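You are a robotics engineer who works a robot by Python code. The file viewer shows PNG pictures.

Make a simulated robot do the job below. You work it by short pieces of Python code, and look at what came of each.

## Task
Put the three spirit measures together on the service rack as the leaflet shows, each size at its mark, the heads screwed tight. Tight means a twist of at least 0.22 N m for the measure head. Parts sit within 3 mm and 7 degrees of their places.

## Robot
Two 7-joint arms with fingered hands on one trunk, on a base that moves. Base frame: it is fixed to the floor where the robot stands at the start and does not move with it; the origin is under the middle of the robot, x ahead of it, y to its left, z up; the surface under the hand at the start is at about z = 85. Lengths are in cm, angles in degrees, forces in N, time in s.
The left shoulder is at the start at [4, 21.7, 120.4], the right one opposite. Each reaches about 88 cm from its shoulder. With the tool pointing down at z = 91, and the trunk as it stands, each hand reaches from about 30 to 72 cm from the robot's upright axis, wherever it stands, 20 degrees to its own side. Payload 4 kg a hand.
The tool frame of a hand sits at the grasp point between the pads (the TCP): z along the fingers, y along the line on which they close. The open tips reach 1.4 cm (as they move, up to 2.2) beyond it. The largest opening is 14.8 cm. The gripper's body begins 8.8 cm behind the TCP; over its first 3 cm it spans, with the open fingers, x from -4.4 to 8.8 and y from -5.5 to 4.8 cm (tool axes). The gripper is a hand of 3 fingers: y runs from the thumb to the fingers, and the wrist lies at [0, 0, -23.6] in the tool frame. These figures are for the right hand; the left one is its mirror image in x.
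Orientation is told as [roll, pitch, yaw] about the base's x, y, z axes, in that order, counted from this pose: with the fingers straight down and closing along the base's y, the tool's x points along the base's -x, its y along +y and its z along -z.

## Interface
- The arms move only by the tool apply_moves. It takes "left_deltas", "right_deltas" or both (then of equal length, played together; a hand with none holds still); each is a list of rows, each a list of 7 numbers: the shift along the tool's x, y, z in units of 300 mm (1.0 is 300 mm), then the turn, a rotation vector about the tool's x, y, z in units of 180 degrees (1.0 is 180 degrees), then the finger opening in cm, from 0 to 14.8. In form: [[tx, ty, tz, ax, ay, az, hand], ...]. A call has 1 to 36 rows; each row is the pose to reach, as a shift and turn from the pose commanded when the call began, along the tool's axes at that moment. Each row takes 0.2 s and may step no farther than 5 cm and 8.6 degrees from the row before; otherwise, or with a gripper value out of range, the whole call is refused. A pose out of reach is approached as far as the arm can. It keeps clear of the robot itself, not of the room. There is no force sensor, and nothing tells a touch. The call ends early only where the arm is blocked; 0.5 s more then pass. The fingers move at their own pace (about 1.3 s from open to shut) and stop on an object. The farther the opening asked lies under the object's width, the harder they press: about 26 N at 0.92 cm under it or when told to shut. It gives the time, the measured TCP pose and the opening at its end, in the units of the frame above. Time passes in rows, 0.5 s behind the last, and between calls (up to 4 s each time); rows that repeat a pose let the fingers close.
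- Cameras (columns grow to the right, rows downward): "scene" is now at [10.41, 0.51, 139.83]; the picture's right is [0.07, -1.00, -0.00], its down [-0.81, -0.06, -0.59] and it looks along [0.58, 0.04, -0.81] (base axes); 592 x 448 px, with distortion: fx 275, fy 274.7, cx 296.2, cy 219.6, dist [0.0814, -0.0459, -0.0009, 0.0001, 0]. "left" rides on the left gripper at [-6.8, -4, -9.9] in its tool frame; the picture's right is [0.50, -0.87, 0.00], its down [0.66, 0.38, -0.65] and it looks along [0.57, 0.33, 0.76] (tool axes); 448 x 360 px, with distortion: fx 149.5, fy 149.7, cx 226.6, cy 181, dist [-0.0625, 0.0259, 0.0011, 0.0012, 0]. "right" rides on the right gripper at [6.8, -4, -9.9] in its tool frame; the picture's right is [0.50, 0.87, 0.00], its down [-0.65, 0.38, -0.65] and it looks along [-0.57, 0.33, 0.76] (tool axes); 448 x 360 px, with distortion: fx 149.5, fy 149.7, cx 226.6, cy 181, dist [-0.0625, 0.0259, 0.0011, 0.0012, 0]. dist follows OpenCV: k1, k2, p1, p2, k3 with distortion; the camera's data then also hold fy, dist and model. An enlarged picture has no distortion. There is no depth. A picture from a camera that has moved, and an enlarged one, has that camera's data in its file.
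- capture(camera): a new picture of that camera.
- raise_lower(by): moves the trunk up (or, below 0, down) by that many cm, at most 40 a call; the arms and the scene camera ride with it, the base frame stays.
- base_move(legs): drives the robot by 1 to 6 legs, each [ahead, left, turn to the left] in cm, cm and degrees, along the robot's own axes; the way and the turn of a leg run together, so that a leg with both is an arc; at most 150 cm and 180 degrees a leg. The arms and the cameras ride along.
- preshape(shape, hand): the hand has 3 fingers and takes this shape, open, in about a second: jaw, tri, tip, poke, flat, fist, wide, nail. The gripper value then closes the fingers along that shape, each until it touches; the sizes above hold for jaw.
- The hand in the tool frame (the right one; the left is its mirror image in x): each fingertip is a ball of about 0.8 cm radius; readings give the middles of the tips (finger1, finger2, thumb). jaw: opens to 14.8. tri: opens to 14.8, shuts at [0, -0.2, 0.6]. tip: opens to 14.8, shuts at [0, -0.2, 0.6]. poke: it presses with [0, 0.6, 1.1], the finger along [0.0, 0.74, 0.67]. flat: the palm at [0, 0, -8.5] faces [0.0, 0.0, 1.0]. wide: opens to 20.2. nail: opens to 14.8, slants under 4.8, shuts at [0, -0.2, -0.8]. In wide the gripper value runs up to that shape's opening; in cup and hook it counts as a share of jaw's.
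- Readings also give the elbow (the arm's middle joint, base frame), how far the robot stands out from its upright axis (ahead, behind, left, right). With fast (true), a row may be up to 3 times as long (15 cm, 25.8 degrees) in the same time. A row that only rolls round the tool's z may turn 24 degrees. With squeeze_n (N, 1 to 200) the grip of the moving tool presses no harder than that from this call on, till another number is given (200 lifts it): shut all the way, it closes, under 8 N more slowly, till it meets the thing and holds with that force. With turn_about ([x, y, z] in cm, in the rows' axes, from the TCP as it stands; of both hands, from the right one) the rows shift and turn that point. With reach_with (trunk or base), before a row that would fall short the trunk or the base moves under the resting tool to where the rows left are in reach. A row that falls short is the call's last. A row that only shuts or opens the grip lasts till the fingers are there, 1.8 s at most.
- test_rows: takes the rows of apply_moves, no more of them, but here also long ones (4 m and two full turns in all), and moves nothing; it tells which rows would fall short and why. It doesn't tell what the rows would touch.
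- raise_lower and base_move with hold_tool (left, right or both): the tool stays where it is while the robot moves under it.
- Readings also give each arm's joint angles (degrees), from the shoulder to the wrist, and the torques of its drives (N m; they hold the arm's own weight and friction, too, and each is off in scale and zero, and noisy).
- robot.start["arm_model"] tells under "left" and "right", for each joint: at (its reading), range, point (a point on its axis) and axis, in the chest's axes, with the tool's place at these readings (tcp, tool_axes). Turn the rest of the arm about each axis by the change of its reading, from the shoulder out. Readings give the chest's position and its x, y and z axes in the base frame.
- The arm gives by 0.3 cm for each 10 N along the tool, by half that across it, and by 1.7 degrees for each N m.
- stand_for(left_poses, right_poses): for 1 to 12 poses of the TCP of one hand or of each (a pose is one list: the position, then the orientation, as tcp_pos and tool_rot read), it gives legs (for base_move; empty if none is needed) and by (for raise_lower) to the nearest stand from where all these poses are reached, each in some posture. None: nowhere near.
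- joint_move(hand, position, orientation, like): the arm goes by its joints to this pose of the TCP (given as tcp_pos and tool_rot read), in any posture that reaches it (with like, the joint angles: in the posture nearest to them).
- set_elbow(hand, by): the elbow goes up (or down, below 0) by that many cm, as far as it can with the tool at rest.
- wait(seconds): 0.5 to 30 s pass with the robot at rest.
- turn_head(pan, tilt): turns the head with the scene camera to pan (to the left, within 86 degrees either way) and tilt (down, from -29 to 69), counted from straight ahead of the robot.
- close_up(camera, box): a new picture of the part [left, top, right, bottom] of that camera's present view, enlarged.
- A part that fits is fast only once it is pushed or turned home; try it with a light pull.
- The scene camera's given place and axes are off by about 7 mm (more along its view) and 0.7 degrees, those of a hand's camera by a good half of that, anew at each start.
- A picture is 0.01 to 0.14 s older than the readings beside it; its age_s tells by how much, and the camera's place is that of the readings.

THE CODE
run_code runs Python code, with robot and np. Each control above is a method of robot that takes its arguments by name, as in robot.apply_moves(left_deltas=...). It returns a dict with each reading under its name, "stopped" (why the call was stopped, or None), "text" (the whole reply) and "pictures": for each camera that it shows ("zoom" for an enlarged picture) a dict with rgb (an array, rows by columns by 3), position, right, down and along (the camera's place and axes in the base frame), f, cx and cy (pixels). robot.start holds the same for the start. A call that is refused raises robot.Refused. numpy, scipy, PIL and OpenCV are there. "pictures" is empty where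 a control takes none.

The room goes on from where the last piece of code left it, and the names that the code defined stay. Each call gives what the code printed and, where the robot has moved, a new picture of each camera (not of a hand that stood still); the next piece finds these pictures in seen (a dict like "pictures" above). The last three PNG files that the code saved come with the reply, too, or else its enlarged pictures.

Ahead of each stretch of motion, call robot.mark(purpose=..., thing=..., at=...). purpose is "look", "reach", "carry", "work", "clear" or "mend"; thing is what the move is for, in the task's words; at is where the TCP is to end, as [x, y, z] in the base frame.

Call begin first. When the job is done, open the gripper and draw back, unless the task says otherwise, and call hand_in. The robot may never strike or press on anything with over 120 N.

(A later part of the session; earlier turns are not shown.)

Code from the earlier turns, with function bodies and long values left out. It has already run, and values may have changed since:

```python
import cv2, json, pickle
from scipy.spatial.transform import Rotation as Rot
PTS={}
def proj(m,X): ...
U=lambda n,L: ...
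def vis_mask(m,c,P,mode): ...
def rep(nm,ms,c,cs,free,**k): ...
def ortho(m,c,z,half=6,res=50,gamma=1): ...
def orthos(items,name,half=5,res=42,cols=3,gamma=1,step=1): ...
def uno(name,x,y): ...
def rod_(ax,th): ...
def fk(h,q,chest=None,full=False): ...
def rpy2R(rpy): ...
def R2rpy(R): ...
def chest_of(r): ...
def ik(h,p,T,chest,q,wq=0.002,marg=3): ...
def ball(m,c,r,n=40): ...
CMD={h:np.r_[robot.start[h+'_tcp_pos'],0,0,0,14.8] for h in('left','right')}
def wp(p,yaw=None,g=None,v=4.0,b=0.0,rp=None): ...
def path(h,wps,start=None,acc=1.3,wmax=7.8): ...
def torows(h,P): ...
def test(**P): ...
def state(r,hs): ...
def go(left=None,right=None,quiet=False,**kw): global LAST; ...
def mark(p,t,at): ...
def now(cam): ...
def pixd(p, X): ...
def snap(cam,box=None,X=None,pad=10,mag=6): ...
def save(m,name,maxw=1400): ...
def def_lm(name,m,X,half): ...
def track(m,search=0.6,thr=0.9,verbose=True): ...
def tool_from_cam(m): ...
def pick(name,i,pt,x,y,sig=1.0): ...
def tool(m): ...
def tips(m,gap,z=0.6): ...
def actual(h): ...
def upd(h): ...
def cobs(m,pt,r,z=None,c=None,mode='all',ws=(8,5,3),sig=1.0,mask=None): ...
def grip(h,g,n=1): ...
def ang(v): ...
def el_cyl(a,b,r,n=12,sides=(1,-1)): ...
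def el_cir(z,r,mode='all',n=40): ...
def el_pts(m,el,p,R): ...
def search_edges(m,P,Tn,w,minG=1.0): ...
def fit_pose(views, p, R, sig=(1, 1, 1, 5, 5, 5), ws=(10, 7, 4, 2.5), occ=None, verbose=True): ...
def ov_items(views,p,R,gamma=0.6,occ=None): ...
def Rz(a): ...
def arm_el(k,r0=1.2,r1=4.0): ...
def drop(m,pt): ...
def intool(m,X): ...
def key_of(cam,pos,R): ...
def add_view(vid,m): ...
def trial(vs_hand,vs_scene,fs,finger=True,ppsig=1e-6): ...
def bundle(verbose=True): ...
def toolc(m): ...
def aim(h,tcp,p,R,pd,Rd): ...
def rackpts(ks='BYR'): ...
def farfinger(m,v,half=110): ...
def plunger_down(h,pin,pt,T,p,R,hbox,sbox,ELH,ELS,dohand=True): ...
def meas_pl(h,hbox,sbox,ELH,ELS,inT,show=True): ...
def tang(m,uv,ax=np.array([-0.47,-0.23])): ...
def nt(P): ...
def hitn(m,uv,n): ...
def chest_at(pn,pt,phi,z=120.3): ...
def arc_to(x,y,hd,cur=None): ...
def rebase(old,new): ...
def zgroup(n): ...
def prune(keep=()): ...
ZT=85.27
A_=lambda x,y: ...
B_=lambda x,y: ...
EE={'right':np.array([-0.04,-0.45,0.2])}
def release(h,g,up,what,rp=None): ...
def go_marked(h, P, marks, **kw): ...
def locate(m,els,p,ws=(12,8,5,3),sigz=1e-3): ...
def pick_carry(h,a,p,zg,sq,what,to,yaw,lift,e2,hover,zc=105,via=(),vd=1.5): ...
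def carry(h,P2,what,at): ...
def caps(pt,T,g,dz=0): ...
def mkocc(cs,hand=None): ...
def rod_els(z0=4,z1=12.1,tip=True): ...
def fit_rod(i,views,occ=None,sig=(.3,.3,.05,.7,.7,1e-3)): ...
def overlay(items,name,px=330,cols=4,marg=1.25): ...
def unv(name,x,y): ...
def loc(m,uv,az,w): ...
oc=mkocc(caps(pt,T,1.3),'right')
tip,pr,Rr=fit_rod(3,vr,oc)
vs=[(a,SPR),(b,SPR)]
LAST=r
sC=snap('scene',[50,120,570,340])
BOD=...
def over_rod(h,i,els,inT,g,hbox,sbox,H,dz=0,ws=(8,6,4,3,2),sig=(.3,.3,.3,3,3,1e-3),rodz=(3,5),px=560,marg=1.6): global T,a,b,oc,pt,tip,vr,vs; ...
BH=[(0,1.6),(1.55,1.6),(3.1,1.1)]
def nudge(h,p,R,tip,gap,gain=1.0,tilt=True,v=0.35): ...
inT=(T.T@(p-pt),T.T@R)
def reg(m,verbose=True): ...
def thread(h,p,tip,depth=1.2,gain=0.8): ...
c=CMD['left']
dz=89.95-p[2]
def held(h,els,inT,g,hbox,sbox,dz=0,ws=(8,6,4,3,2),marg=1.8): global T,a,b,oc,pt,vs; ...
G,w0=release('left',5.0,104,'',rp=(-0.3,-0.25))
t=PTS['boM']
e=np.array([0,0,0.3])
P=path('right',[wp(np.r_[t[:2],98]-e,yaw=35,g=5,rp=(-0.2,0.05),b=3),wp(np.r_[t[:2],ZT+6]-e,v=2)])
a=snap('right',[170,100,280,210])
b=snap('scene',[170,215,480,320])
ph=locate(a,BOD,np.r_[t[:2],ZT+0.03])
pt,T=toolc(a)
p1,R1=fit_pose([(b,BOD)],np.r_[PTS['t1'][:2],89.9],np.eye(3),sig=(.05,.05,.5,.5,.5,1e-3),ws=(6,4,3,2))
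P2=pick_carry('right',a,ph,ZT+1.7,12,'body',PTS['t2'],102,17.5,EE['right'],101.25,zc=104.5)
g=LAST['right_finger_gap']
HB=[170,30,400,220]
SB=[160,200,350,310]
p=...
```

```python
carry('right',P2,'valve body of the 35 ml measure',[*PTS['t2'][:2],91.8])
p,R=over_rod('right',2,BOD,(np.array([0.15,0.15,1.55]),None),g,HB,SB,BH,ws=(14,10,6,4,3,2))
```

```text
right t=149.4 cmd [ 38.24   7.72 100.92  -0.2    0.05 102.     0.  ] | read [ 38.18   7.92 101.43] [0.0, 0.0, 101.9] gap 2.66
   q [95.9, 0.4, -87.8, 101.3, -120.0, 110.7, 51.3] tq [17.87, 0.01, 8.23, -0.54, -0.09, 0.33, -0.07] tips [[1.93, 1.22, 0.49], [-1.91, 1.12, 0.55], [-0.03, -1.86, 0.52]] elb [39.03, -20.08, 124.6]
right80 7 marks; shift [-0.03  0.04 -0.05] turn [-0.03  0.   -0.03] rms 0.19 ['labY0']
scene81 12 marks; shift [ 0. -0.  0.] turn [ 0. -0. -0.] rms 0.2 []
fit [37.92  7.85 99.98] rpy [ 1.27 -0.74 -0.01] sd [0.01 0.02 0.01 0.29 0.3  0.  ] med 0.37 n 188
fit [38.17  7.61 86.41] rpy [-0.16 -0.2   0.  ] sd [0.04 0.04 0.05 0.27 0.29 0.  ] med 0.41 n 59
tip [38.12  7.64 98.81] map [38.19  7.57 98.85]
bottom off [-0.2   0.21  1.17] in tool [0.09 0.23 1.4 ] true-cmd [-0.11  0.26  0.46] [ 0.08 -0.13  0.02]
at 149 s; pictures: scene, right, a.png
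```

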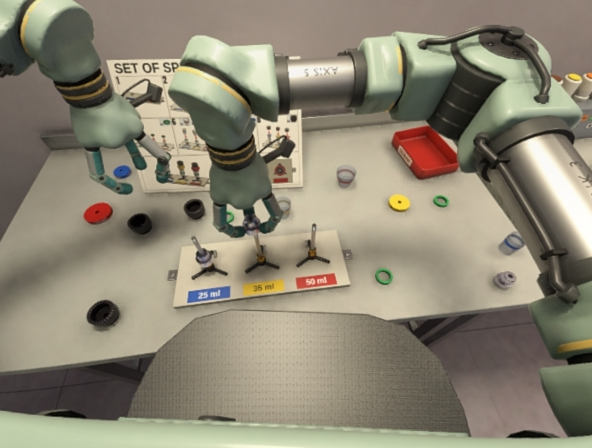

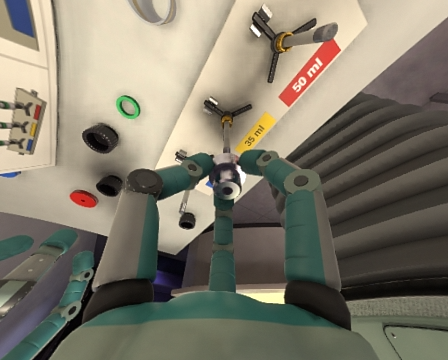

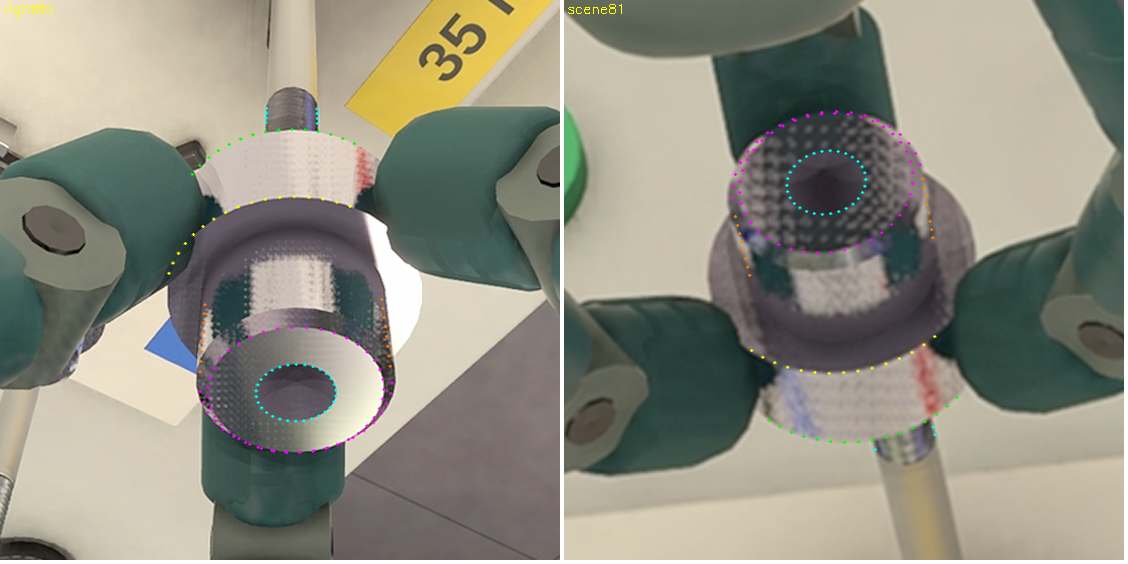

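```python
def align_thread(h,i,els,g,H,p,R,depth=1.2,gap=0.25,tol=0.13,dz=0,rodz=(3,5),marg=1.6):
    global inT
    inT=(T.T@(p-pt),T.T@R)
    for k in range(3):
        off=np.hypot(*(p-tip)[:2]); tl=np.degrees(np.arccos(R[2,2]))
        if off<tol and p[2]-tip[2]<0.45 and tl<1.3: break
        nudge(h,p,R,tip,min(gap,p[2]-tip[2]-0.03) if k else gap,gain=0.8,tilt=tl>0.6)
        p,R=over_rod(h,i,els,inT,g,HB,SB,H,dz=dz,ws=(7,5,3,2),rodz=rodz,marg=marg)
    else:
        if np.hypot(*(p-tip)[:2])>=tol: print('not lined up'); return p,R,False
    go(**{h:path(h,thread(h,p,tip,depth))})
    p,R=over_rod(h,i,els,inT,g,HB,SB,H,dz=dz,ws=(8,6,4,3,2),rodz=rodz,marg=marg)
    ok=p[2]-tip[2]<-depth+0.25 and np.linalg.norm(T.T@(p-pt)-inT[0])<0.15
    print('threaded',ok); return p,R,ok
def slide(h,p,to_xy,z,v=1.8,drift=(0,0)):
    c=CMD[h]; d=np.array(to_xy[:2])-p[:2]+drift; dz=z-p[2]
    go(**{h:path(h,[wp(c[:3]+[*d,dz+min(1,-dz/2)],v=v,b=0.3),wp(c[:3]+[*d,dz],v=0.7)])})
p,R,ok=align_thread('right',2,BOD,g,BH,p,R)
if ok:
    slide('right',p,tip,90.1); p,R=held('right',BOD,inT,g,HB,SB,marg=2.6)
```

```text
right t=150.6 cmd [ 38.42   7.59  99.99   0.78   1.14 102.01   0.  ] | read [ 38.56   7.59 100.5 ] [0.7, 0.9, 101.9] gap 2.66
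   q [95.5, 0.2, -89.1, 100.3, -119.9, 110.7, 50.4] tq [17.26, -0.13, 7.85, -0.4, -0.23, 0.25, 0.02] tips [[1.93, 1.22, 0.49], [-1.91, 1.12, 0.55], [-0.03, -1.86, 0.52]] elb [39.19, -20.1, 124.05]
right82 6 marks; shift [ 0.02  0.05 -0.02] turn [ 0.01 -0.01 -0.03] rms 0.16 []
scene83 12 marks; shift [ 0. -0.  0.] turn [ 0.   -0.01 -0.  ] rms 0.19 []
fit [38.15  7.48 99.1 ] rpy [-0.13  0.24  0.02] sd [0.01 0.01 0.01 0.27 0.28 0.  ] med 0.35 n 211
fit [38.19  7.62 86.41] rpy [-0.1  -0.23  0.  ] sd [0.05 0.05 0.05 0.33 0.4  0.  ] med 0.46 n 48
tip [38.14  7.64 98.81] map [38.19  7.57 98.85]
bottom off [ 0.01 -0.16  0.28] in tool [0.09 0.26 1.41] true-cmd [-0.02  0.06  0.5 ] [-0.03 -0.16  0.03]
right t=151.5 cmd [ 38.41   7.72  99.96   0.78   1.14 102.01   0.  ] | read [ 38.37   7.76 100.41] [0.7, 0.9, 101.9] gap 2.64
   q [95.5, 0.0, -89.1, 100.2, -119.9, 110.7, 50.5] tq [17.26, -1.12, 7.85, -1.01, -0.21, 0.23, -0.08] tips [[1.93, 1.22, 0.49], [-1.91, 1.12, 0.55], [-0.03, -1.86, 0.52]] elb [39.21, -19.75, 124.0]
right84 6 marks; shift [-0.   -0.02 -0.06] turn [ 0.   -0.    0.03] rms 0.16 []
scene85 12 marks; shift [0. 0. 0.] turn [ 0.   -0.01 -0.  ] rms 0.2 []
fit [38.11  7.61 99.08] rpy [-0.16  0.35 -0.02] sd [0.01 0.01 0.01 0.27 0.25 0.  ] med 0.29 n 203
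fit [38.19  7.62 86.41] rpy [-0.09 -0.25  0.  ] sd [0.05 0.05 0.05 0.33 0.4  0.  ] med 0.43 n 46
tip [38.14  7.64 98.81] map [38.19  7.57 98.85]
bottom off [-0.03 -0.03  0.27] in tool [0.08 0.27 1.42] true-cmd [-0.04  0.06  0.54] [ 0.01 -0.2  -0.01]
right t=152.7 cmd [ 38.43   7.74  98.49   0.78   1.14 102.01   0.  ] | read [38.35  7.68 98.89] [0.7, 0.9, 101.9] gap 2.62
   q [94.0, 0.0, -90.1, 100.3, -121.0, 109.5, 51.2] tq [17.21, -1.27, 7.89, -0.78, -0.21, 0.27, -0.03] tips [[1.93, 1.22, 0.49], [-1.91, 1.12, 0.55], [-0.03, -1.86, 0.52]] elb [39.05, -19.93, 123.01]
right86 6 marks; shift [-0.02  0.    0.08] turn [-0.01  0.02 -0.09] rms 0.19 []
scene87 12 marks; shift [0. 0. 0.] turn [ 0. -0. -0.] rms 0.21 []
fit [38.11  7.66 97.57] rpy [-0.15  0.7   0.05] sd [0.01 0.01 0.01 0.27 0.27 0.  ] med 0.31 n 196
fit [38.18  7.61 86.41] rpy [-0.17 -0.06  0.  ] sd [0.06 0.06 0.05 0.46 0.52 0.  ] med 0.39 n 29
tip [38.17  7.65 98.81] map [38.19  7.57 98.85]
bottom off [-0.06  0.01 -1.24] in tool [0.08 0.27 1.41] true-cmd [-0.06  0.09  0.49] [-0.04 -0.19  0.06]
threaded True
right t=154.4 cmd [ 38.49   7.72  91.02   0.78   1.14 102.01   0.  ] | read [38.5   7.58 91.59] [0.8, 0.9, 102.0] gap 2.61
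   q [85.3, -0.1, -94.7, 99.7, -128.3, 105.4, 53.0] tq [17.24, -1.98, 7.85, 0.55, -0.23, 0.23, 0.02] tips [[1.93, 1.22, 0.49], [-1.78, 1.17, 0.61], [-0.03, -1.86, 0.52]] elb [39.13, -20.17, 117.38]
right88 4 marks; shift [-0.08  0.08  0.11] turn [0.05 0.01 0.06] rms 0.29 []
scene89 12 marks; shift [ 0. -0.  0.] turn [ 0.   -0.01 -0.  ] rms 0.21 []
fit [38.12  7.55 90.12] rpy [-0.91  0.02 -0.03] sd [0.01 0.01 0.01 0.28 0.27 0.  ] med 0.31 n 159
in tool [0.07 0.29 1.44] true-cmd [-0.09 -0.02  0.54]
at 154 s; pictures: scene, right, a.png
```

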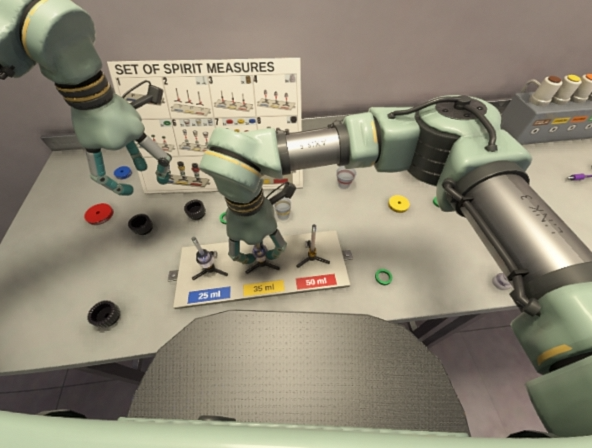

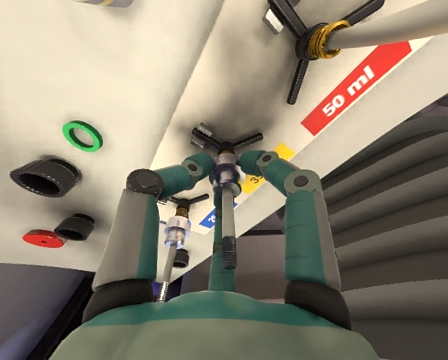

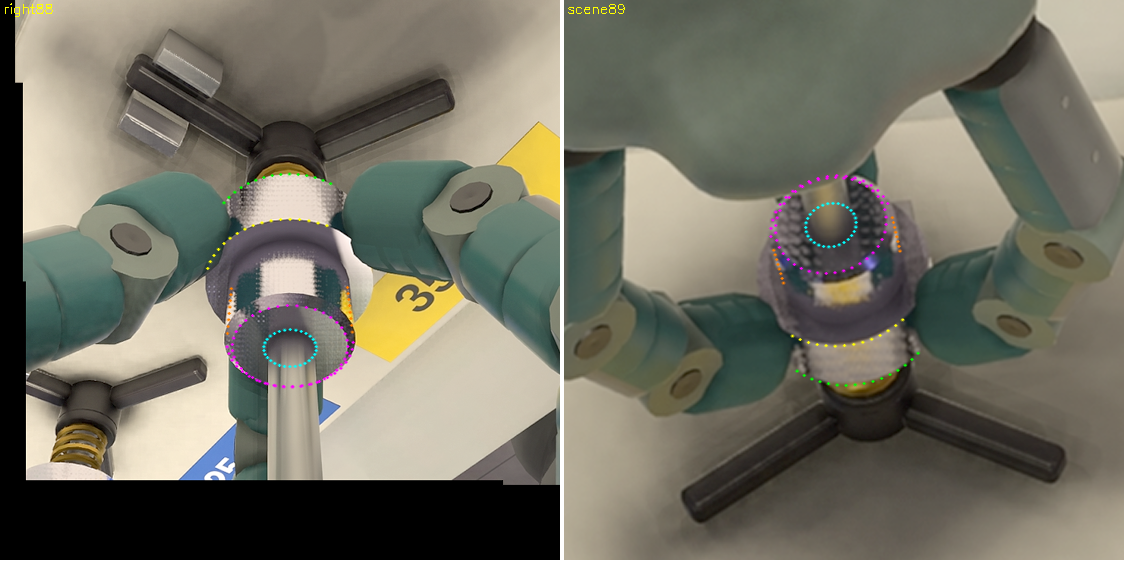

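```python
ST={('right',2):np.array([-0.05,0.06,0.5]),('left',1):np.array([-0.06,0.03,0.12])}
def go_next(h,g,to,yaw,z,e,what,zg,g2=None,up=104,zc=99,rp=(-0.1,0.1),via=()):
    G,w0=release(h,g,up,'')
    P=np.vstack([G,path(h,[w0]+[wp(q,b=6) for q in via]+[wp(np.r_[to[:2],zc]-e,yaw=yaw,g=g2,rp=rp,b=4),wp(np.r_[to[:2],z]-e,v=1.8)],start=G[-1])])
    tx=test(**{h:P}); assert 'every row' in tx,tx
    mark('reach',what,[to[0],to[1],zg]); go(**{h:P})
t=PTS['boR']
go_next('right',5.0,t,25,ZT+5.5,np.array([-0.1,-0.1,0.25]),'valve body',ZT+1.7,via=[[36.5,-14,104]])
a=snap('right',[170,100,280,210]); b=snap('scene',[170,215,540,320]); reg(b)
ph=locate(a,BOD,np.r_[t[:2],ZT+0.03]); pt,T=toolc(a); print('tool',pt,R2rpy(T),'true-cmd',pt-CMD['right'][:3],'rel',ph-pt)
p1,R1=fit_pose([(b,BOD)],np.r_[PTS['t2'][:2],90.1],np.eye(3),sig=(.05,.05,.5,.5,.5,1e-3),ws=(6,4,3,2))
overlay(ov_items([(a,BOD)],ph,np.eye(3),1)+ov_items([(b,BOD)],p1,R1,1),'a',px=450,cols=2,marg=1.8)
```

```text
right t=162.0 cmd [ 34.35 -42.22  90.52  -0.1    0.1   25.     5.  ] | read [ 34.31 -42.32  90.68] [0.1, 0.1, 25.0] gap 4.98
   q [78.3, 79.6, -89.4, 120.9, -127.5, 98.1, 75.0] tq [9.67, 1.0, 7.69, 0.73, -0.14, 0.41, 0.0] tips [[2.87, 1.58, 0.61], [-2.85, 1.65, 0.67], [0.04, -3.36, 0.67]] elb [11.08, -57.3, 118.58]
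scene91 12 marks; shift [0. 0. 0.] turn [ 0. -0. -0.] rms 0.16 []
fit [ 34.36 -42.52  85.3 ] rpy [ 0.  0. -0.] sd [0. 0. 0. 0. 0. 0.] med 0.49 n 123
tool [ 34.2  -42.25  90.63] [ 0.05  0.25 25.08] true-cmd [-0.15 -0.03  0.11] rel [ 0.16 -0.27 -5.33]
fit [38.2   7.55 89.97] rpy [-0.04 -0.08  0.  ] sd [0.04 0.02 0.09 0.34 0.38 0.  ] med 0.23 n 107
at 162 s; pictures: scene, right, a.png
```

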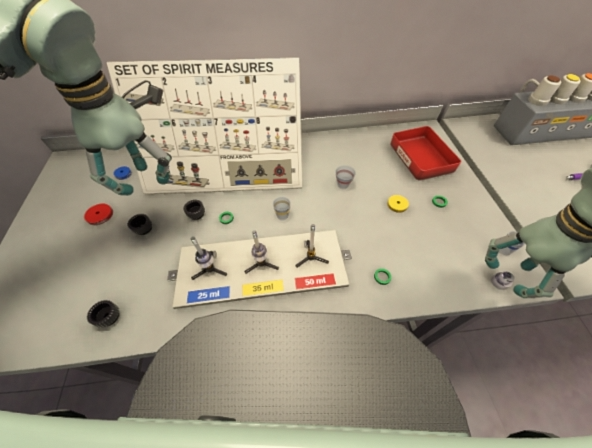

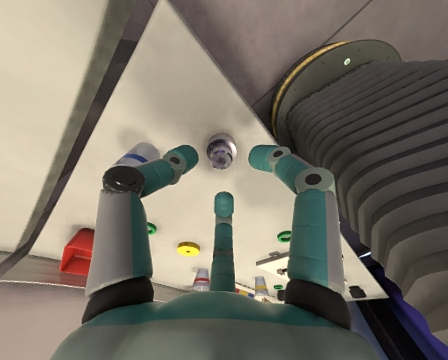

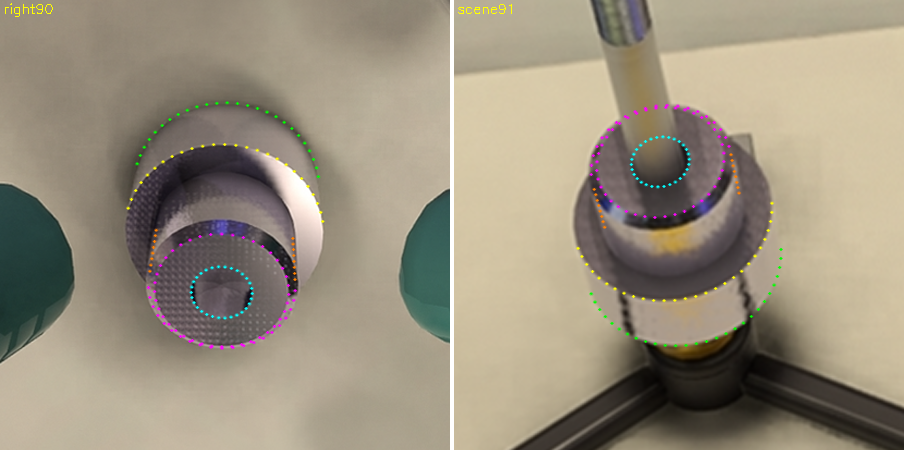

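```python
def pick_err(h,a,els,pmap,prior,w=0.55,ws=(10,7,4,3,2),sigz=0.12):
    ph=locate(a,els,pmap,ws=ws,sigz=sigz); pt,T=toolc(a); em=pt+(np.array(pmap)-ph)-CMD[h][:3]
    e=w*em+(1-w)*np.array(prior); print('apparent-map',ph-pmap,'measured err',em,'used',e); return ph,e
def grab(h,pmap,e,zg,sq,vd=1.5):
    c=CMD[h]; P1=path(h,[wp(np.r_[pmap[:2]-e[:2],c[2]-1.0],v=1.2,b=0.5),wp(np.r_[pmap[:2],zg]-e,v=vd)])
    G=P1[-1:].copy(); G[0,6]=0; tx=test(**{h:P1}); assert 'every row' in tx,tx
    go(**{h:np.vstack([P1,P1[-1:],G])},squeeze_n=sq); return LAST[h+'_finger_gap']
def carry_to(h,what,to,yaw,e2,hover,zc,zend,lift=None,via=(),rp=None,b1=4):
    c=CMD[h]; lift=zc if lift is None else lift
    P2=path(h,[wp([c[0],c[1],lift],v=2.5,b=b1)]+[wp(np.array(q)-e2,b=6) for q in via]+[wp(np.r_[to[:2],zc]-e2,yaw=yaw,rp=rp,b=2),wp(np.r_[to[:2],hover]-e2,v=1.2)])
    carry(h,P2,what,[to[0],to[1],zend])
pm=np.r_[PTS['boR'][:2],ZT+0.03]
ph,e=pick_err('right',a,BOD,pm,[-0.12,-0.02,0.2])
g=grab('right',pm,e,ZT+1.72,12)
if 2.5<g<3.3:
    ST[('right',3)]=np.array([-0.08,0.03,0.45])
    carry_to('right','valve body of the 50 ml measure',PTS['t3'],82,ST[('right',3)],101.2,104.3,91.8,lift=100)
    p,R=over_rod('right',3,BOD,(np.array([0,0,1.65]),None),g,HB,SB,BH,ws=(16,12,8,6,4,3,2))
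```

```text
fit [ 34.39 -42.49  85.23] rpy [-0.  0.  0.] sd [0.01 0.01 0.03 0.   0.   0.  ] med 0.18 n 106
apparent-map [ 0.14 -0.16 -0.07] measured err [-0.28  0.14  0.18] used [-0.21  0.07  0.19]
right t=165.1 cmd [ 34.46 -42.39  86.8   -0.1    0.1   25.     0.  ] | read [ 34.44 -42.33  86.98] [0.1, 0.1, 25.0] gap 2.92
   q [73.2, 78.3, -90.6, 118.6, -128.6, 91.5, 77.7] tq [9.73, 2.38, 7.45, 0.69, -0.14, 0.32, -0.03] tips [[1.92, 1.12, 0.53], [-1.71, 1.01, 0.58], [0.0, -2.17, 0.47]] elb [11.42, -57.14, 117.57]
right t=170.3 cmd [ 39.7   -3.3  100.75  -0.1    0.1   82.     0.  ] | read [ 39.64  -3.24 100.92] [-0.3, 0.0, 82.2] gap 2.94
   q [94.6, 17.8, -87.1, 113.5, -121.6, 112.7, 65.0] tq [17.26, -0.57, 7.82, -0.44, -0.17, 0.26, -0.06] tips [[1.79, 1.05, 0.42], [-1.6, 0.86, 0.6], [0.0, -2.17, 0.47]] elb [37.93, -31.44, 123.33]
right92 4 marks; shift [-0.02 -0.04 -0.  ] turn [0.01 0.   0.06] rms 0.33 []
scene93 12 marks; shift [0. 0. 0.] turn [ 0. -0.  0.] rms 0.19 []
fit [39.7  -3.24 99.39] rpy [ 0.02 -0.   -0.  ] sd [0.01 0.01 0.01 0.21 0.25 0.  ] med 0.27 n 221
fit [39.5  -3.32 86.41] rpy [0.12 0.21 0.  ] sd [0.04 0.05 0.05 0.35 0.3  0.  ] med 0.2 n 50
tip [39.55 -3.35 98.81] map [39.62 -3.27 98.85]
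bottom off [0.15 0.11 0.57] in tool [ 0.01 -0.1   1.62] true-cmd [-0.1   0.09  0.25] [-0.15 -0.12  0.15]
at 170 s; pictures: scene, right, a.png
```

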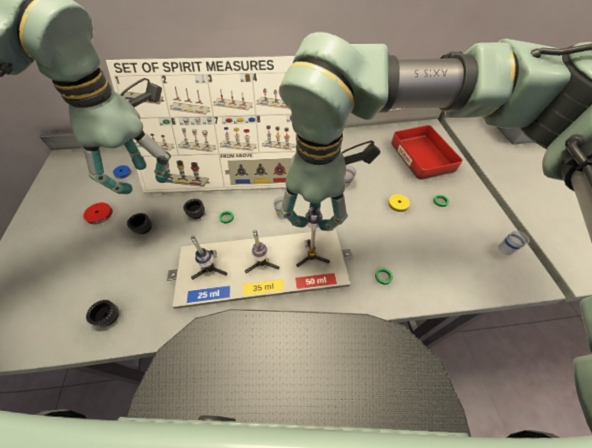

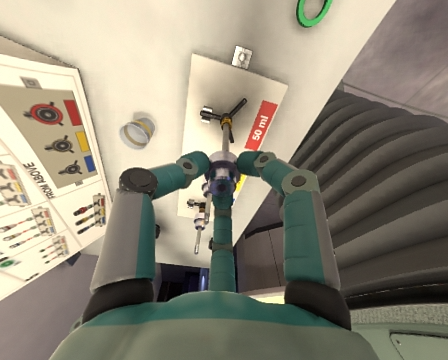

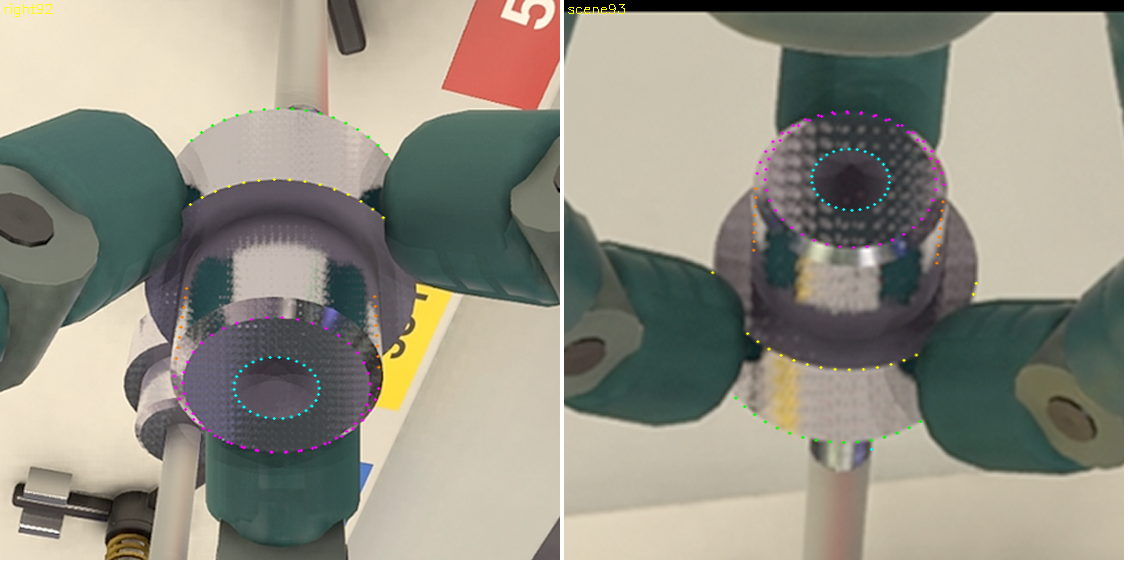

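```python
def nudge(h,p,R,tip,gap,gain=1.0,tilt=True,v=0.35,prior=None):
    ax=R[:,2]; rv=np.cross(ax,[0,0,1.]); dR=Rot.from_rotvec(rv*(1 if tilt else 0)).as_matrix()
    pd=np.r_[p[:2]+(tip[:2]-p[:2])*gain,tip[2]+gap]; pos,e=aim(h,pt,p,R,pd,dR@R)
    if prior is not None: pos=pos+np.array([0.7,0.7,0.4])*((pt-CMD[h][:3])-prior)
    dz=CMD[h][2]-pos[2]
    go(**{h:path(h,[wp(pos+[0,0,0.45*dz],yaw=e[2],rp=e[:2],v=v,b=0.1),wp(pos,v=v)])})
def align_thread(h,i,els,g,H,p,R,depth=1.2,gap=0.25,tol=0.13,dz=0,rodz=(3,5),marg=1.6):
    global inT
    inT=(T.T@(p-pt),T.T@R)
    for k in range(3):
        off=np.hypot(*(p-tip)[:2]); tl=np.degrees(np.arccos(R[2,2]))
        if k>0 and off<tol and tl<1.5: break
        nudge(h,p,R,tip,min(gap,p[2]-tip[2]-0.03) if k else gap,gain=1 if k==0 else 0.9,tilt=tl>0.6,prior=ST.get((h,i)) if k==0 else None)
        p,R=over_rod(h,i,els,inT,g,HB,SB,H,dz=dz,ws=(7,5,3,2),rodz=rodz,marg=marg)
    else:
        if np.hypot(*(p-tip)[:2])>=tol: print('not lined up'); return p,R,False
    ST[(h,i)]=pt-CMD[h][:3]
    go(**{h:path(h,thread(h,p,tip,depth))})
    p,R=over_rod(h,i,els,inT,g,HB,SB,H,dz=dz,ws=(8,6,4,3,2),rodz=rodz,marg=marg)
    ok=p[2]-tip[2]<-depth+0.25 and np.linalg.norm(T.T@(p-pt)-inT[0])<0.15
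    print('threaded',ok); return p,R,ok
SB=[160,190,350,310]
p,R,ok=align_thread('right',3,BOD,g,BH,p,R)
if ok:
    slide('right',p,tip,90.1); p,R=held('right',BOD,inT,g,HB,SB,marg=2.6)
```

```text
right t=171.2 cmd [ 39.53  -3.37 100.35  -0.1    0.1   82.     0.  ] | read [ 39.54  -3.32 100.62] [-0.3, 0.0, 82.2] gap 2.93
   q [94.3, 18.0, -87.2, 114.0, -121.9, 112.5, 65.3] tq [17.19, -1.56, 7.75, -0.39, -0.22, 0.23, 0.01] tips [[1.9, 1.02, 0.49], [-1.79, 1.04, 0.56], [0.0, -2.17, 0.47]] elb [38.22, -31.74, 123.24]
right94 3 marks; shift [-0.12 -0.04 -0.05] turn [-0.02  0.02  0.01] rms 0.13 []
scene95 12 marks; shift [ 0. -0.  0.] turn [-0.   -0.01 -0.  ] rms 0.18 []
fit [39.57 -3.35 99.07] rpy [ 0.44 -0.46  0.03] sd [0.01 0.01 0.01 0.21 0.24 0.  ] med 0.23 n 209
fit [39.51 -3.32 86.41] rpy [0.12 0.22 0.  ] sd [0.04 0.05 0.05 0.38 0.31 0.  ] med 0.21 n 46
tip [39.56 -3.35 98.81] map [39.62 -3.27 98.85]
bottom off [ 0.01 -0.01  0.26] in tool [ 0.02 -0.09  1.64] true-cmd [-0.05  0.05  0.36] [-0.12 -0.12  0.19]
right t=172.4 cmd [39.52 -3.36 98.89 -0.1   0.1  82.    0.  ] | read [39.58 -3.48 99.27] [-0.3, 0.0, 82.2] gap 2.93
   q [92.8, 18.1, -88.1, 114.4, -123.2, 111.5, 66.0] tq [17.19, -1.65, 7.72, -0.43, -0.24, 0.23, 0.01] tips [[1.9, 1.02, 0.49], [-1.79, 1.04, 0.56], [0.0, -2.17, 0.47]] elb [37.86, -31.17, 122.25]
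right96 3 marks; shift [0.01 0.02 0.  ] turn [ 0.01 -0.    0.02] rms 0.21 []
scene97 12 marks; shift [ 0. -0.  0.] turn [ 0. -0. -0.] rms 0.19 []
fit [39.52 -3.4  97.66] rpy [ 0.27 -0.36  0.01] sd [0.01 0.01 0.01 0.23 0.25 0.  ] med 0.31 n 207
fit [39.52 -3.35 86.41] rpy [0.11 0.15 0.  ] sd [0.05 0.06 0.05 0.51 0.48 0.  ] med 0.17 n 30
tip [39.55 -3.37 98.81] map [39.62 -3.27 98.85]
bottom off [-0.03 -0.02 -1.16] in tool [ 0.04 -0.1   1.62] true-cmd [-0.1   0.02  0.39] [-0.11  0.02  0.17]
threaded True
right t=174.2 cmd [39.55 -3.34 91.33 -0.1   0.1  82.    0.  ] | read [39.64 -3.27 91.74] [-0.3, 0.0, 82.2] gap 2.93
   q [85.1, 17.8, -93.4, 113.4, -130.2, 105.8, 68.4] tq [17.13, -1.17, 7.68, 0.22, -0.26, 0.2, 0.02] tips [[1.95, 1.1, 0.52], [-1.65, 0.97, 0.62], [0.0, -2.17, 0.47]] elb [37.94, -31.54, 117.27]
right98 3 marks; shift [-0.03 -0.12  0.1 ] turn [0.02 0.02 0.03] rms 0.34 []
scene99 11 marks; shift [ 0. -0. -0.] turn [-0. -0. -0.] rms 0.19 []
fit [39.65 -3.28 90.16] rpy [-0.06 -0.17 -0.04] sd [0.01 0.01 0.01 0.22 0.28 0.  ] med 0.3 n 167
in tool [ 0.02 -0.1   1.62] true-cmd [-0.01  0.09  0.45]
at 174 s; pictures: scene, right, a.png
```

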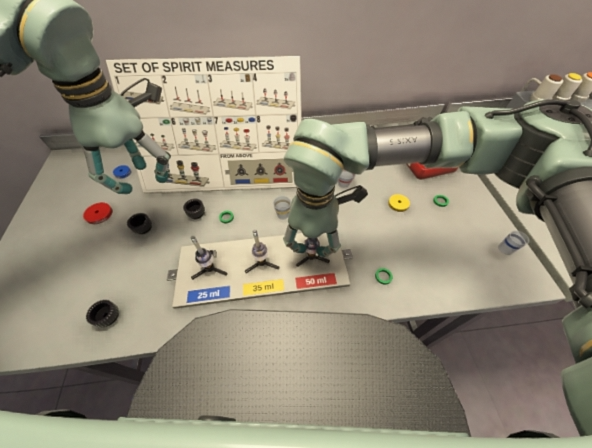

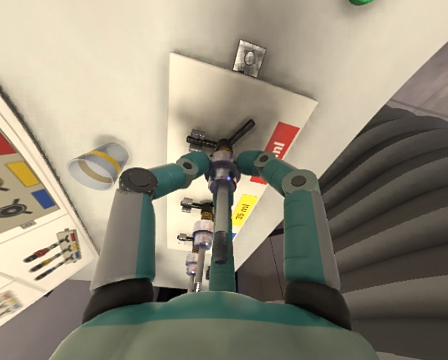

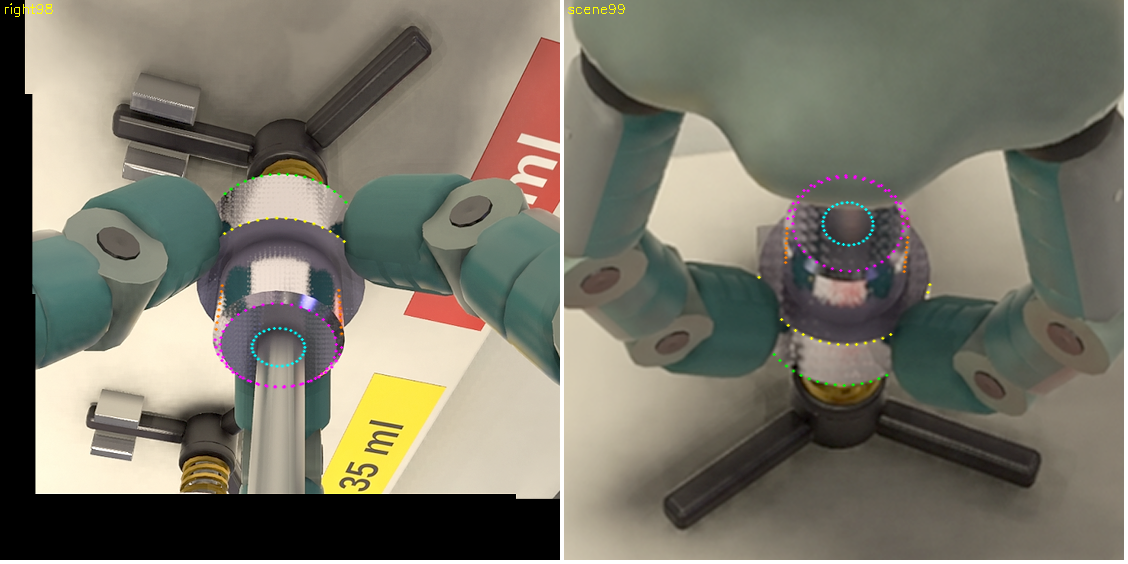

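```python
RNG=[el_cir(0.66,1.75,'all',60),el_cir(0.66,1.19,'all',50),el_cir(0.0,1.75,'near',60),el_cir(0,1.2,'far',50)]
MAP={}
for k,xy in dict(riL=(51.2,17.6),riM=(35.2,-18.4),riR=(56.5,-36.4)).items():
    MAP[k]=locate(sC,RNG,np.r_[xy,ZT+0.03],ws=(14,10,6,3,2))
t=MAP['riM']
go_next('right',5.0,t,55,ZT+4.6,np.array([-0.12,0.03,0.25]),'seal ring',ZT+1.35,g2=5.2,up=103.5,zc=100)
a=snap('right',[170,100,420,260]); b=snap('scene',[170,215,440,320]); reg(b); reg(a)
ph,e=pick_err('right',a,RNG,t,[-0.12,0.03,0.28],sigz=0.15)
pj,Rj=fit_pose([(b,RNG)],t,np.eye(3),sig=(1,1,1e-3,1e-3,1e-3,1e-3),ws=(5,3,2))
overlay(ov_items([(a,RNG)],ph,np.eye(3),1)+ov_items([(b,RNG)],pj,Rj,1),'a',px=450,cols=2,marg=1.8)
```

```text
fit [51.13 17.51 85.3 ] rpy [-0.  0. -0.] sd [0.01 0.01 0.   0.   0.   0.  ] med 0.28 n 152
fit [ 34.97 -18.39  85.3 ] rpy [ 0.  0. -0.] sd [0.01 0.01 0.   0.   0.   0.  ] med 0.32 n 64
fit [ 56.1 -36.7  85.3] rpy [0. 0. 0.] sd [0.01 0.01 0.   0.   0.   0.  ] med 0.24 n 146
right t=179.1 cmd [ 35.09 -18.42  89.62  -0.1    0.1   55.     5.2 ] | read [ 35.24 -18.29  90.11] [0.0, 0.0, 55.2] gap 5.07
   q [79.6, 43.9, -91.5, 131.7, -135.9, 107.4, 86.9] tq [14.18, -0.52, 7.04, 0.97, -0.18, 0.29, -0.03] tips [[3.08, 1.7, 0.55], [-2.89, 1.68, 0.64], [0.04, -3.35, 0.58]] elb [29.77, -45.97, 115.07]
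scene101 12 marks; shift [0. 0. 0.] turn [ 0.01 -0.01 -0.  ] rms 0.16 []
right100 5 marks; shift [-0.01  0.04 -0.  ] turn [-0.03  0.   -0.01] rms 0.27 []
fit [ 35.16 -18.53  85.28] rpy [ 0. -0.  0.] sd [0.01 0.03 0.05 0.   0.   0.  ] med 0.51 n 54
apparent-map [ 0.19 -0.15 -0.02] measured err [-0.28  0.28  0.5 ] used [-0.21  0.17  0.4 ]
fit [ 34.97 -18.38  85.3 ] rpy [0. 0. 0.] sd [0.01 0.01 0.   0.   0.   0.  ] med 0.44 n 62
at 179 s; pictures: scene, right, a.png
```

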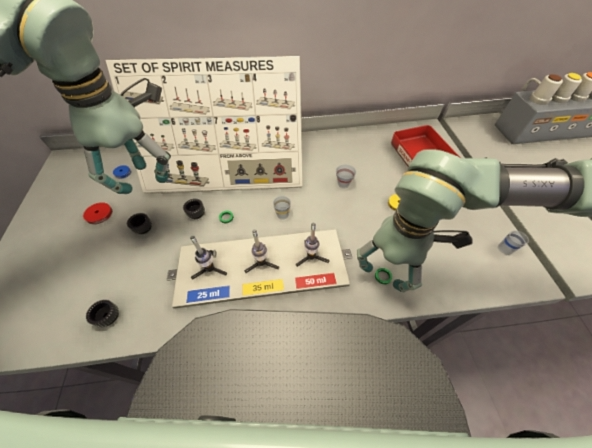

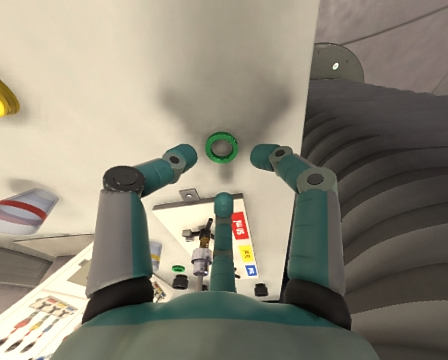

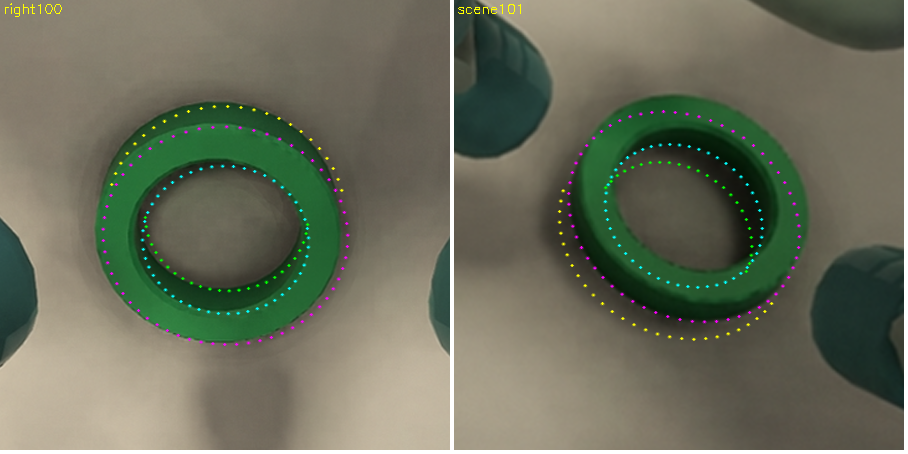

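```python
def coarse(views,p,R,rng=0.7,step=0.06,zr=0.0,occ=None,cap=5.0):
    g=np.arange(-rng,rng+1e-6,step); gz=np.arange(-zr,zr+1e-6,step*1.5) if zr else [0.]
    D=np.array([[x,y,z] for x in g for y in g for z in gz]); S=np.zeros(len(D))
    for m,els in views:
        if 'lg' not in m: m['lg']=cv2.GaussianBlur(40*np.log(m['rgb'].astype(np.float32)+25),(0,0),0.8)
        Ps=[];Ts=[]
        for el in els:
            P,Tn,vis=el_pts(m,el,p,R)
            if occ is not None: vis=vis&~occ(m,P)
            Ps.append(P[vis]);Ts.append(Tn[vis])
        P=np.vstack(Ps);Tn=np.vstack(Ts); uv=proj(m,P); t=proj(m,P+0.01*Tn)-uv; t/=np.linalg.norm(t,axis=1)[:,None]; nr=np.stack([t[:,1],-t[:,0]],1)
        sc_=np.linalg.norm(proj(m,p+[0.04,0.04,0])-proj(m,p)); w=max(1.3,min(2.5,sc_*0.6))
        for k in range(0,len(D),2000):
            U=proj(m,(P[None]+D[k:k+2000,None]).reshape(-1,3)).reshape(-1,len(P),2)
            f=lambda G: cv2.remap(m['lg'],G[...,0].astype(np.float32),G[...,1].astype(np.float32),cv2.INTER_LINEAR,borderMode=cv2.BORDER_REPLICATE)
            dn=np.linalg.norm(f(U+w*nr)-f(U-w*nr),axis=2); dt=np.linalg.norm(f(U+w*t)-f(U-w*t),axis=2)
            S[k:k+2000]+=np.clip(dn-dt,0,cap*2).mean(1)
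    i=np.argmax(S); return p+D[i]
def locate(m,els,p,ws=(4,3,2),sigz=1e-3,rng=0.7):
    p=coarse([(m,els)],np.array(p,float),np.eye(3),rng)
    return fit_pose([(m,els)],p,np.eye(3),sig=(1,1,sigz,1e-3,1e-3,1e-3),ws=ws[-3:])[0]
for k in MAP: MAP[k]=locate(sC,RNG,MAP[k])
t=MAP['riM']; pj=locate(b,RNG,t)
ph,e=pick_err('right',a,RNG,t,[-0.08,0.03,0.3],sigz=0.15)
overlay(ov_items([(a,RNG)],ph,np.eye(3),1)+ov_items([(b,RNG)],pj,np.eye(3),1)+[ov_items([(sC,RNG)],MAP[k],np.eye(3),1)[0] for k in('riL','riR')],'a',px=330,cols=4,marg=1.5)
```

```text
fit [51.13 17.51 85.3 ] rpy [-0.  0. -0.] sd [0.01 0.01 0.   0.   0.   0.  ] med 0.28 n 153
fit [ 35.26 -18.58  85.3 ] rpy [0. 0. 0.] sd [0.01 0.01 0.   0.   0.   0.  ] med 0.19 n 147
fit [ 56.1 -36.7  85.3] rpy [ 0.  0. -0.] sd [0.01 0.01 0.   0.   0.   0.  ] med 0.25 n 146
fit [ 35.26 -18.58  85.3 ] rpy [ 0.  0. -0.] sd [0.01 0.01 0.   0.   0.   0.  ] med 0.16 n 133
fit [ 35.26 -18.62  85.33] rpy [-0. -0. -0.] sd [0.   0.01 0.03 0.   0.   0.  ] med 0.22 n 140
apparent-map [-0.01 -0.03  0.03] measured err [-0.09  0.16  0.45] used [-0.08  0.1   0.38]
at 179 s; pictures: a.png
```

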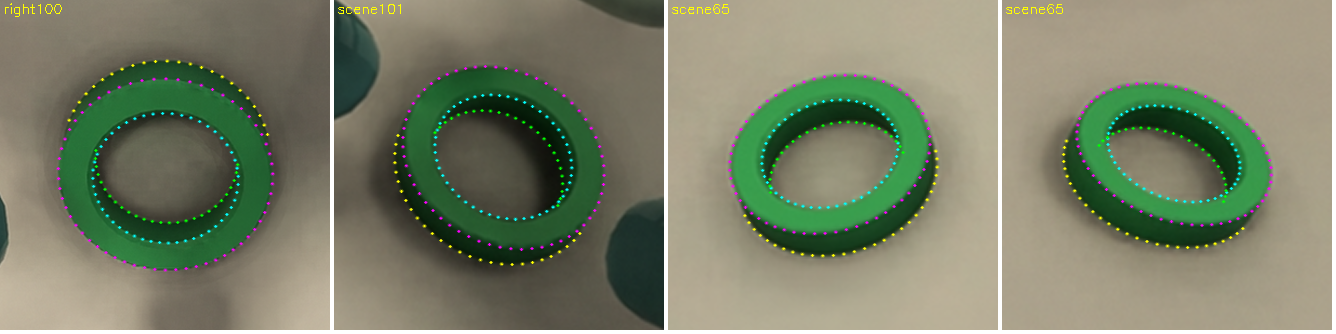

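```python
ZT=85.3
e[2]=0.3
g=grab('right',t,e,ZT+1.33,6,vd=1.0)
a=snap('right',[170,110,280,210]); pt,T=toolc(a); oc=mkocc(caps(pt,T,g),'right')
p=coarse([(a,RNG)],np.r_[pt[:2],ZT],np.eye(3),0.5,occ=oc); p,R=fit_pose([(a,RNG)],p,np.eye(3),sig=(.3,.3,.2,3,3,1e-3),ws=(4,3,2),occ=oc); print(pt,T.T@(p-pt))
overlay(ov_items([(a,RNG)],p,R,0.8,oc),'a',px=600,cols=1,marg=1.8)
```

```text
right t=182.2 cmd [ 35.35 -18.69  86.33  -0.1    0.1   55.     0.  ] | read [ 35.46 -18.67  86.58] [0.0, 0.0, 55.2] gap 2.78
   q [75.5, 44.0, -93.5, 129.4, -139.6, 104.2, 86.6] tq [14.26, 0.02, 6.62, 1.33, -0.06, 0.37, -0.03] tips [[2.07, 1.3, 0.53], [-1.91, 1.09, 0.61], [-0.06, -1.97, 0.65]] elb [29.14, -46.03, 112.87]
fit [ 35.16 -18.54  85.32] rpy [ 0.04 -0.32 -0.  ] sd [0.01 0.03 0.04 0.44 0.49 0.  ] med 0.27 n 90
[ 35.41 -18.6   86.66] [0.09 0.25 1.34]
at 182 s; pictures: scene, right, a.png
```

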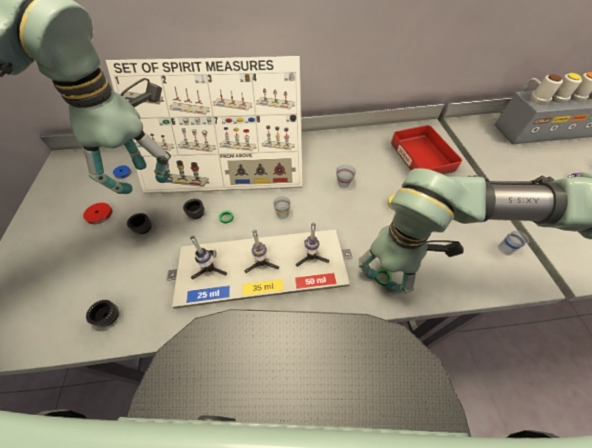

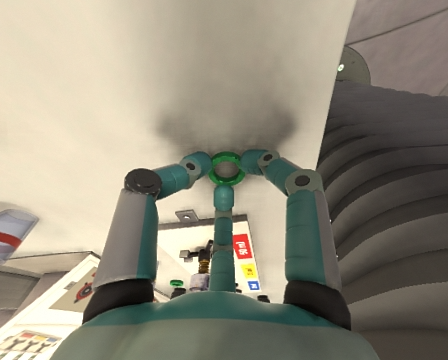

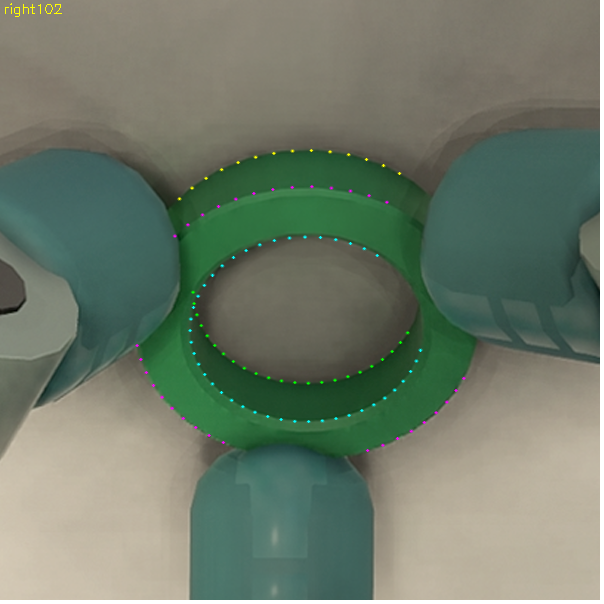

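```python
inT=(T.T@(p-pt),T.T@R); c=CMD['right']
mark('carry','seal ring of the 50 ml measure',[*PTS['t3'][:2],93.1])
go(right=path('right',[wp(c[:3]+[0,0,2.4],v=0.8)]))
a=snap('right',[170,110,280,210]); pt,T=toolc(a); oc=mkocc(caps(pt,T,g),'right')
p,R=fit_pose([(a,RNG)],pt+T@inT[0],np.eye(3),sig=(.3,.3,.2,6,6,1e-3),ws=(10,7,4,3,2),occ=oc); print(pt,T.T@(p-pt))
overlay(ov_items([(a,RNG)],p,R,0.8,oc),'a',px=600,cols=1,marg=1.8)
```

```text
right t=183.9 cmd [ 35.35 -18.69  88.73  -0.1    0.1   55.     0.  ] | read [ 35.44 -18.6   89.03] [0.0, 0.0, 55.2] gap 2.39
   q [78.4, 44.2, -91.9, 130.6, -136.8, 106.5, 85.9] tq [14.87, -0.54, 6.98, 0.97, -0.13, 0.29, -0.02] tips [[1.67, 0.97, 0.48], [-1.48, 0.9, 0.5], [0.03, -1.63, 0.5]] elb [29.63, -45.8, 114.52]
fit [ 35.26 -18.45  87.73] rpy [ 1.58 -4.2  -0.06] sd [0.02 0.09 0.11 1.17 1.47 0.  ] med 0.51 n 19
[ 35.43 -18.63  89.13] [-0.05  0.25  1.4 ]
at 184 s; pictures: scene, right, a.png
```

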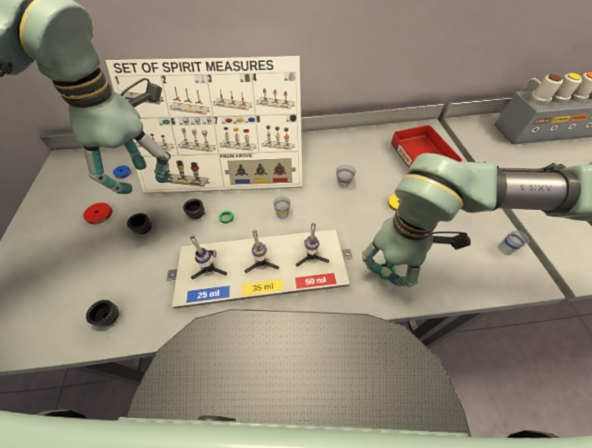

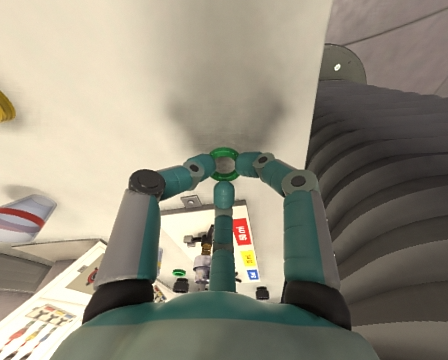

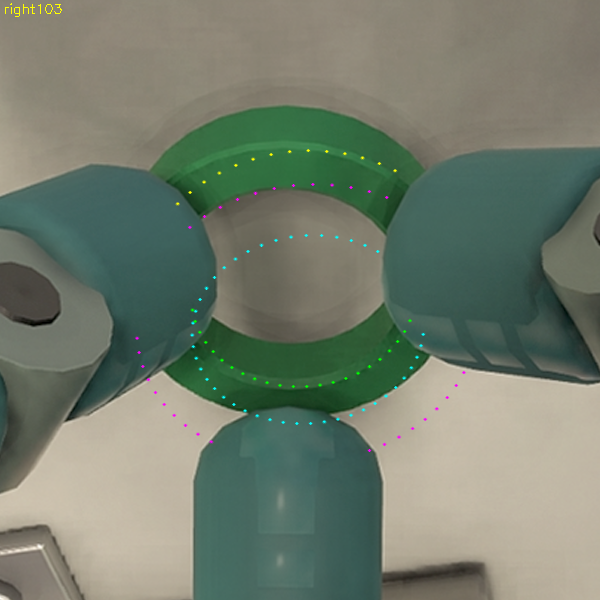

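```python
p=coarse([(a,RNG)],pt+T@[0,0,1.85],np.eye(3),0.3,zr=0.3,occ=oc); p,R=fit_pose([(a,RNG)],p,np.eye(3),sig=(.3,.3,.2,6,6,1e-3),ws=(4,3,2),occ=oc); print('in tool',T.T@(p-pt))
dz=-(p[2]-ZT)-0.05; c=CMD['right'].copy()
mark('mend','seal ring',[t[0],t[1],ZT+1.85])
P1=path('right',[wp(c[:3]+[0,0,dz],v=0.8)]); G=P1[-1:].copy(); G[0,6]=4.8
P2=path('right',[wp(G[0,:3]+[0,0,3.2],v=1.5)],start=G[0])
go(right=np.vstack([P1,P1[-1:],G,P2]))
r=robot.preshape(shape='nail',hand='right'); LAST=r; CMD['right'][6]=14.8; state(r,['right'])
go(right=grip('right',4.5))
a=snap('right',[120,90,330,260]); b=snap('scene',[345,225,440,310]); save(a,'a'); save(b,'b')
```

```text
fit [ 35.4  -18.75  87.34] rpy [0.68 0.58 0.  ] sd [0.01 0.03 0.04 0.51 0.55 0.  ] med 0.23 n 85
in tool [ 0.12 -0.04  1.8 ]
right t=187.0 cmd [ 35.35 -18.69  89.84  -0.1    0.1   55.     4.8 ] | read [ 35.18 -18.78  90.08] [0.0, -0.1, 55.2] gap 4.87
   q [79.4, 44.7, -91.0, 131.5, -135.9, 107.6, 85.7] tq [15.07, 0.21, 7.17, 0.65, -0.05, 0.4, -0.07] tips [[2.79, 1.61, 0.63], [-2.69, 1.67, 0.59], [0.03, -3.16, 0.59]] elb [29.52, -46.31, 114.64]
right t=187.9 cmd [ 35.35 -18.69  89.84  -0.1    0.1   55.    14.8 ] | read [ 35.2  -18.77  90.09] [0.0, 0.0, 55.2] gap 14.1
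   q [79.4, 44.6, -91.0, 131.5, -135.8, 107.6, 85.7] tq [14.41, -0.55, 6.98, 0.74, -0.15, 0.32, -0.02] tips [[7.02, 4.15, 0.62], [-6.98, 4.12, 0.54], [0.0, -8.09, 0.65]] elb [29.63, -46.0, 115.21]
right t=190.6 cmd [ 35.35 -18.69  89.84  -0.1    0.1   55.     4.5 ] | read [ 35.2  -18.76  90.08] [0.0, 0.0, 55.2] gap 4.67
   q [79.4, 44.6, -91.0, 131.5, -135.8, 107.6, 85.7] tq [14.66, -0.12, 6.97, 0.96, -0.14, 0.33, -0.03] tips [[2.62, 1.54, -0.82], [-2.59, 1.51, -0.73], [0.0, -3.13, -0.79]] elb [29.63, -46.0, 115.21]
a scale 1
b scale 1
at 191 s; pictures: scene, right, a.png, b.png
```

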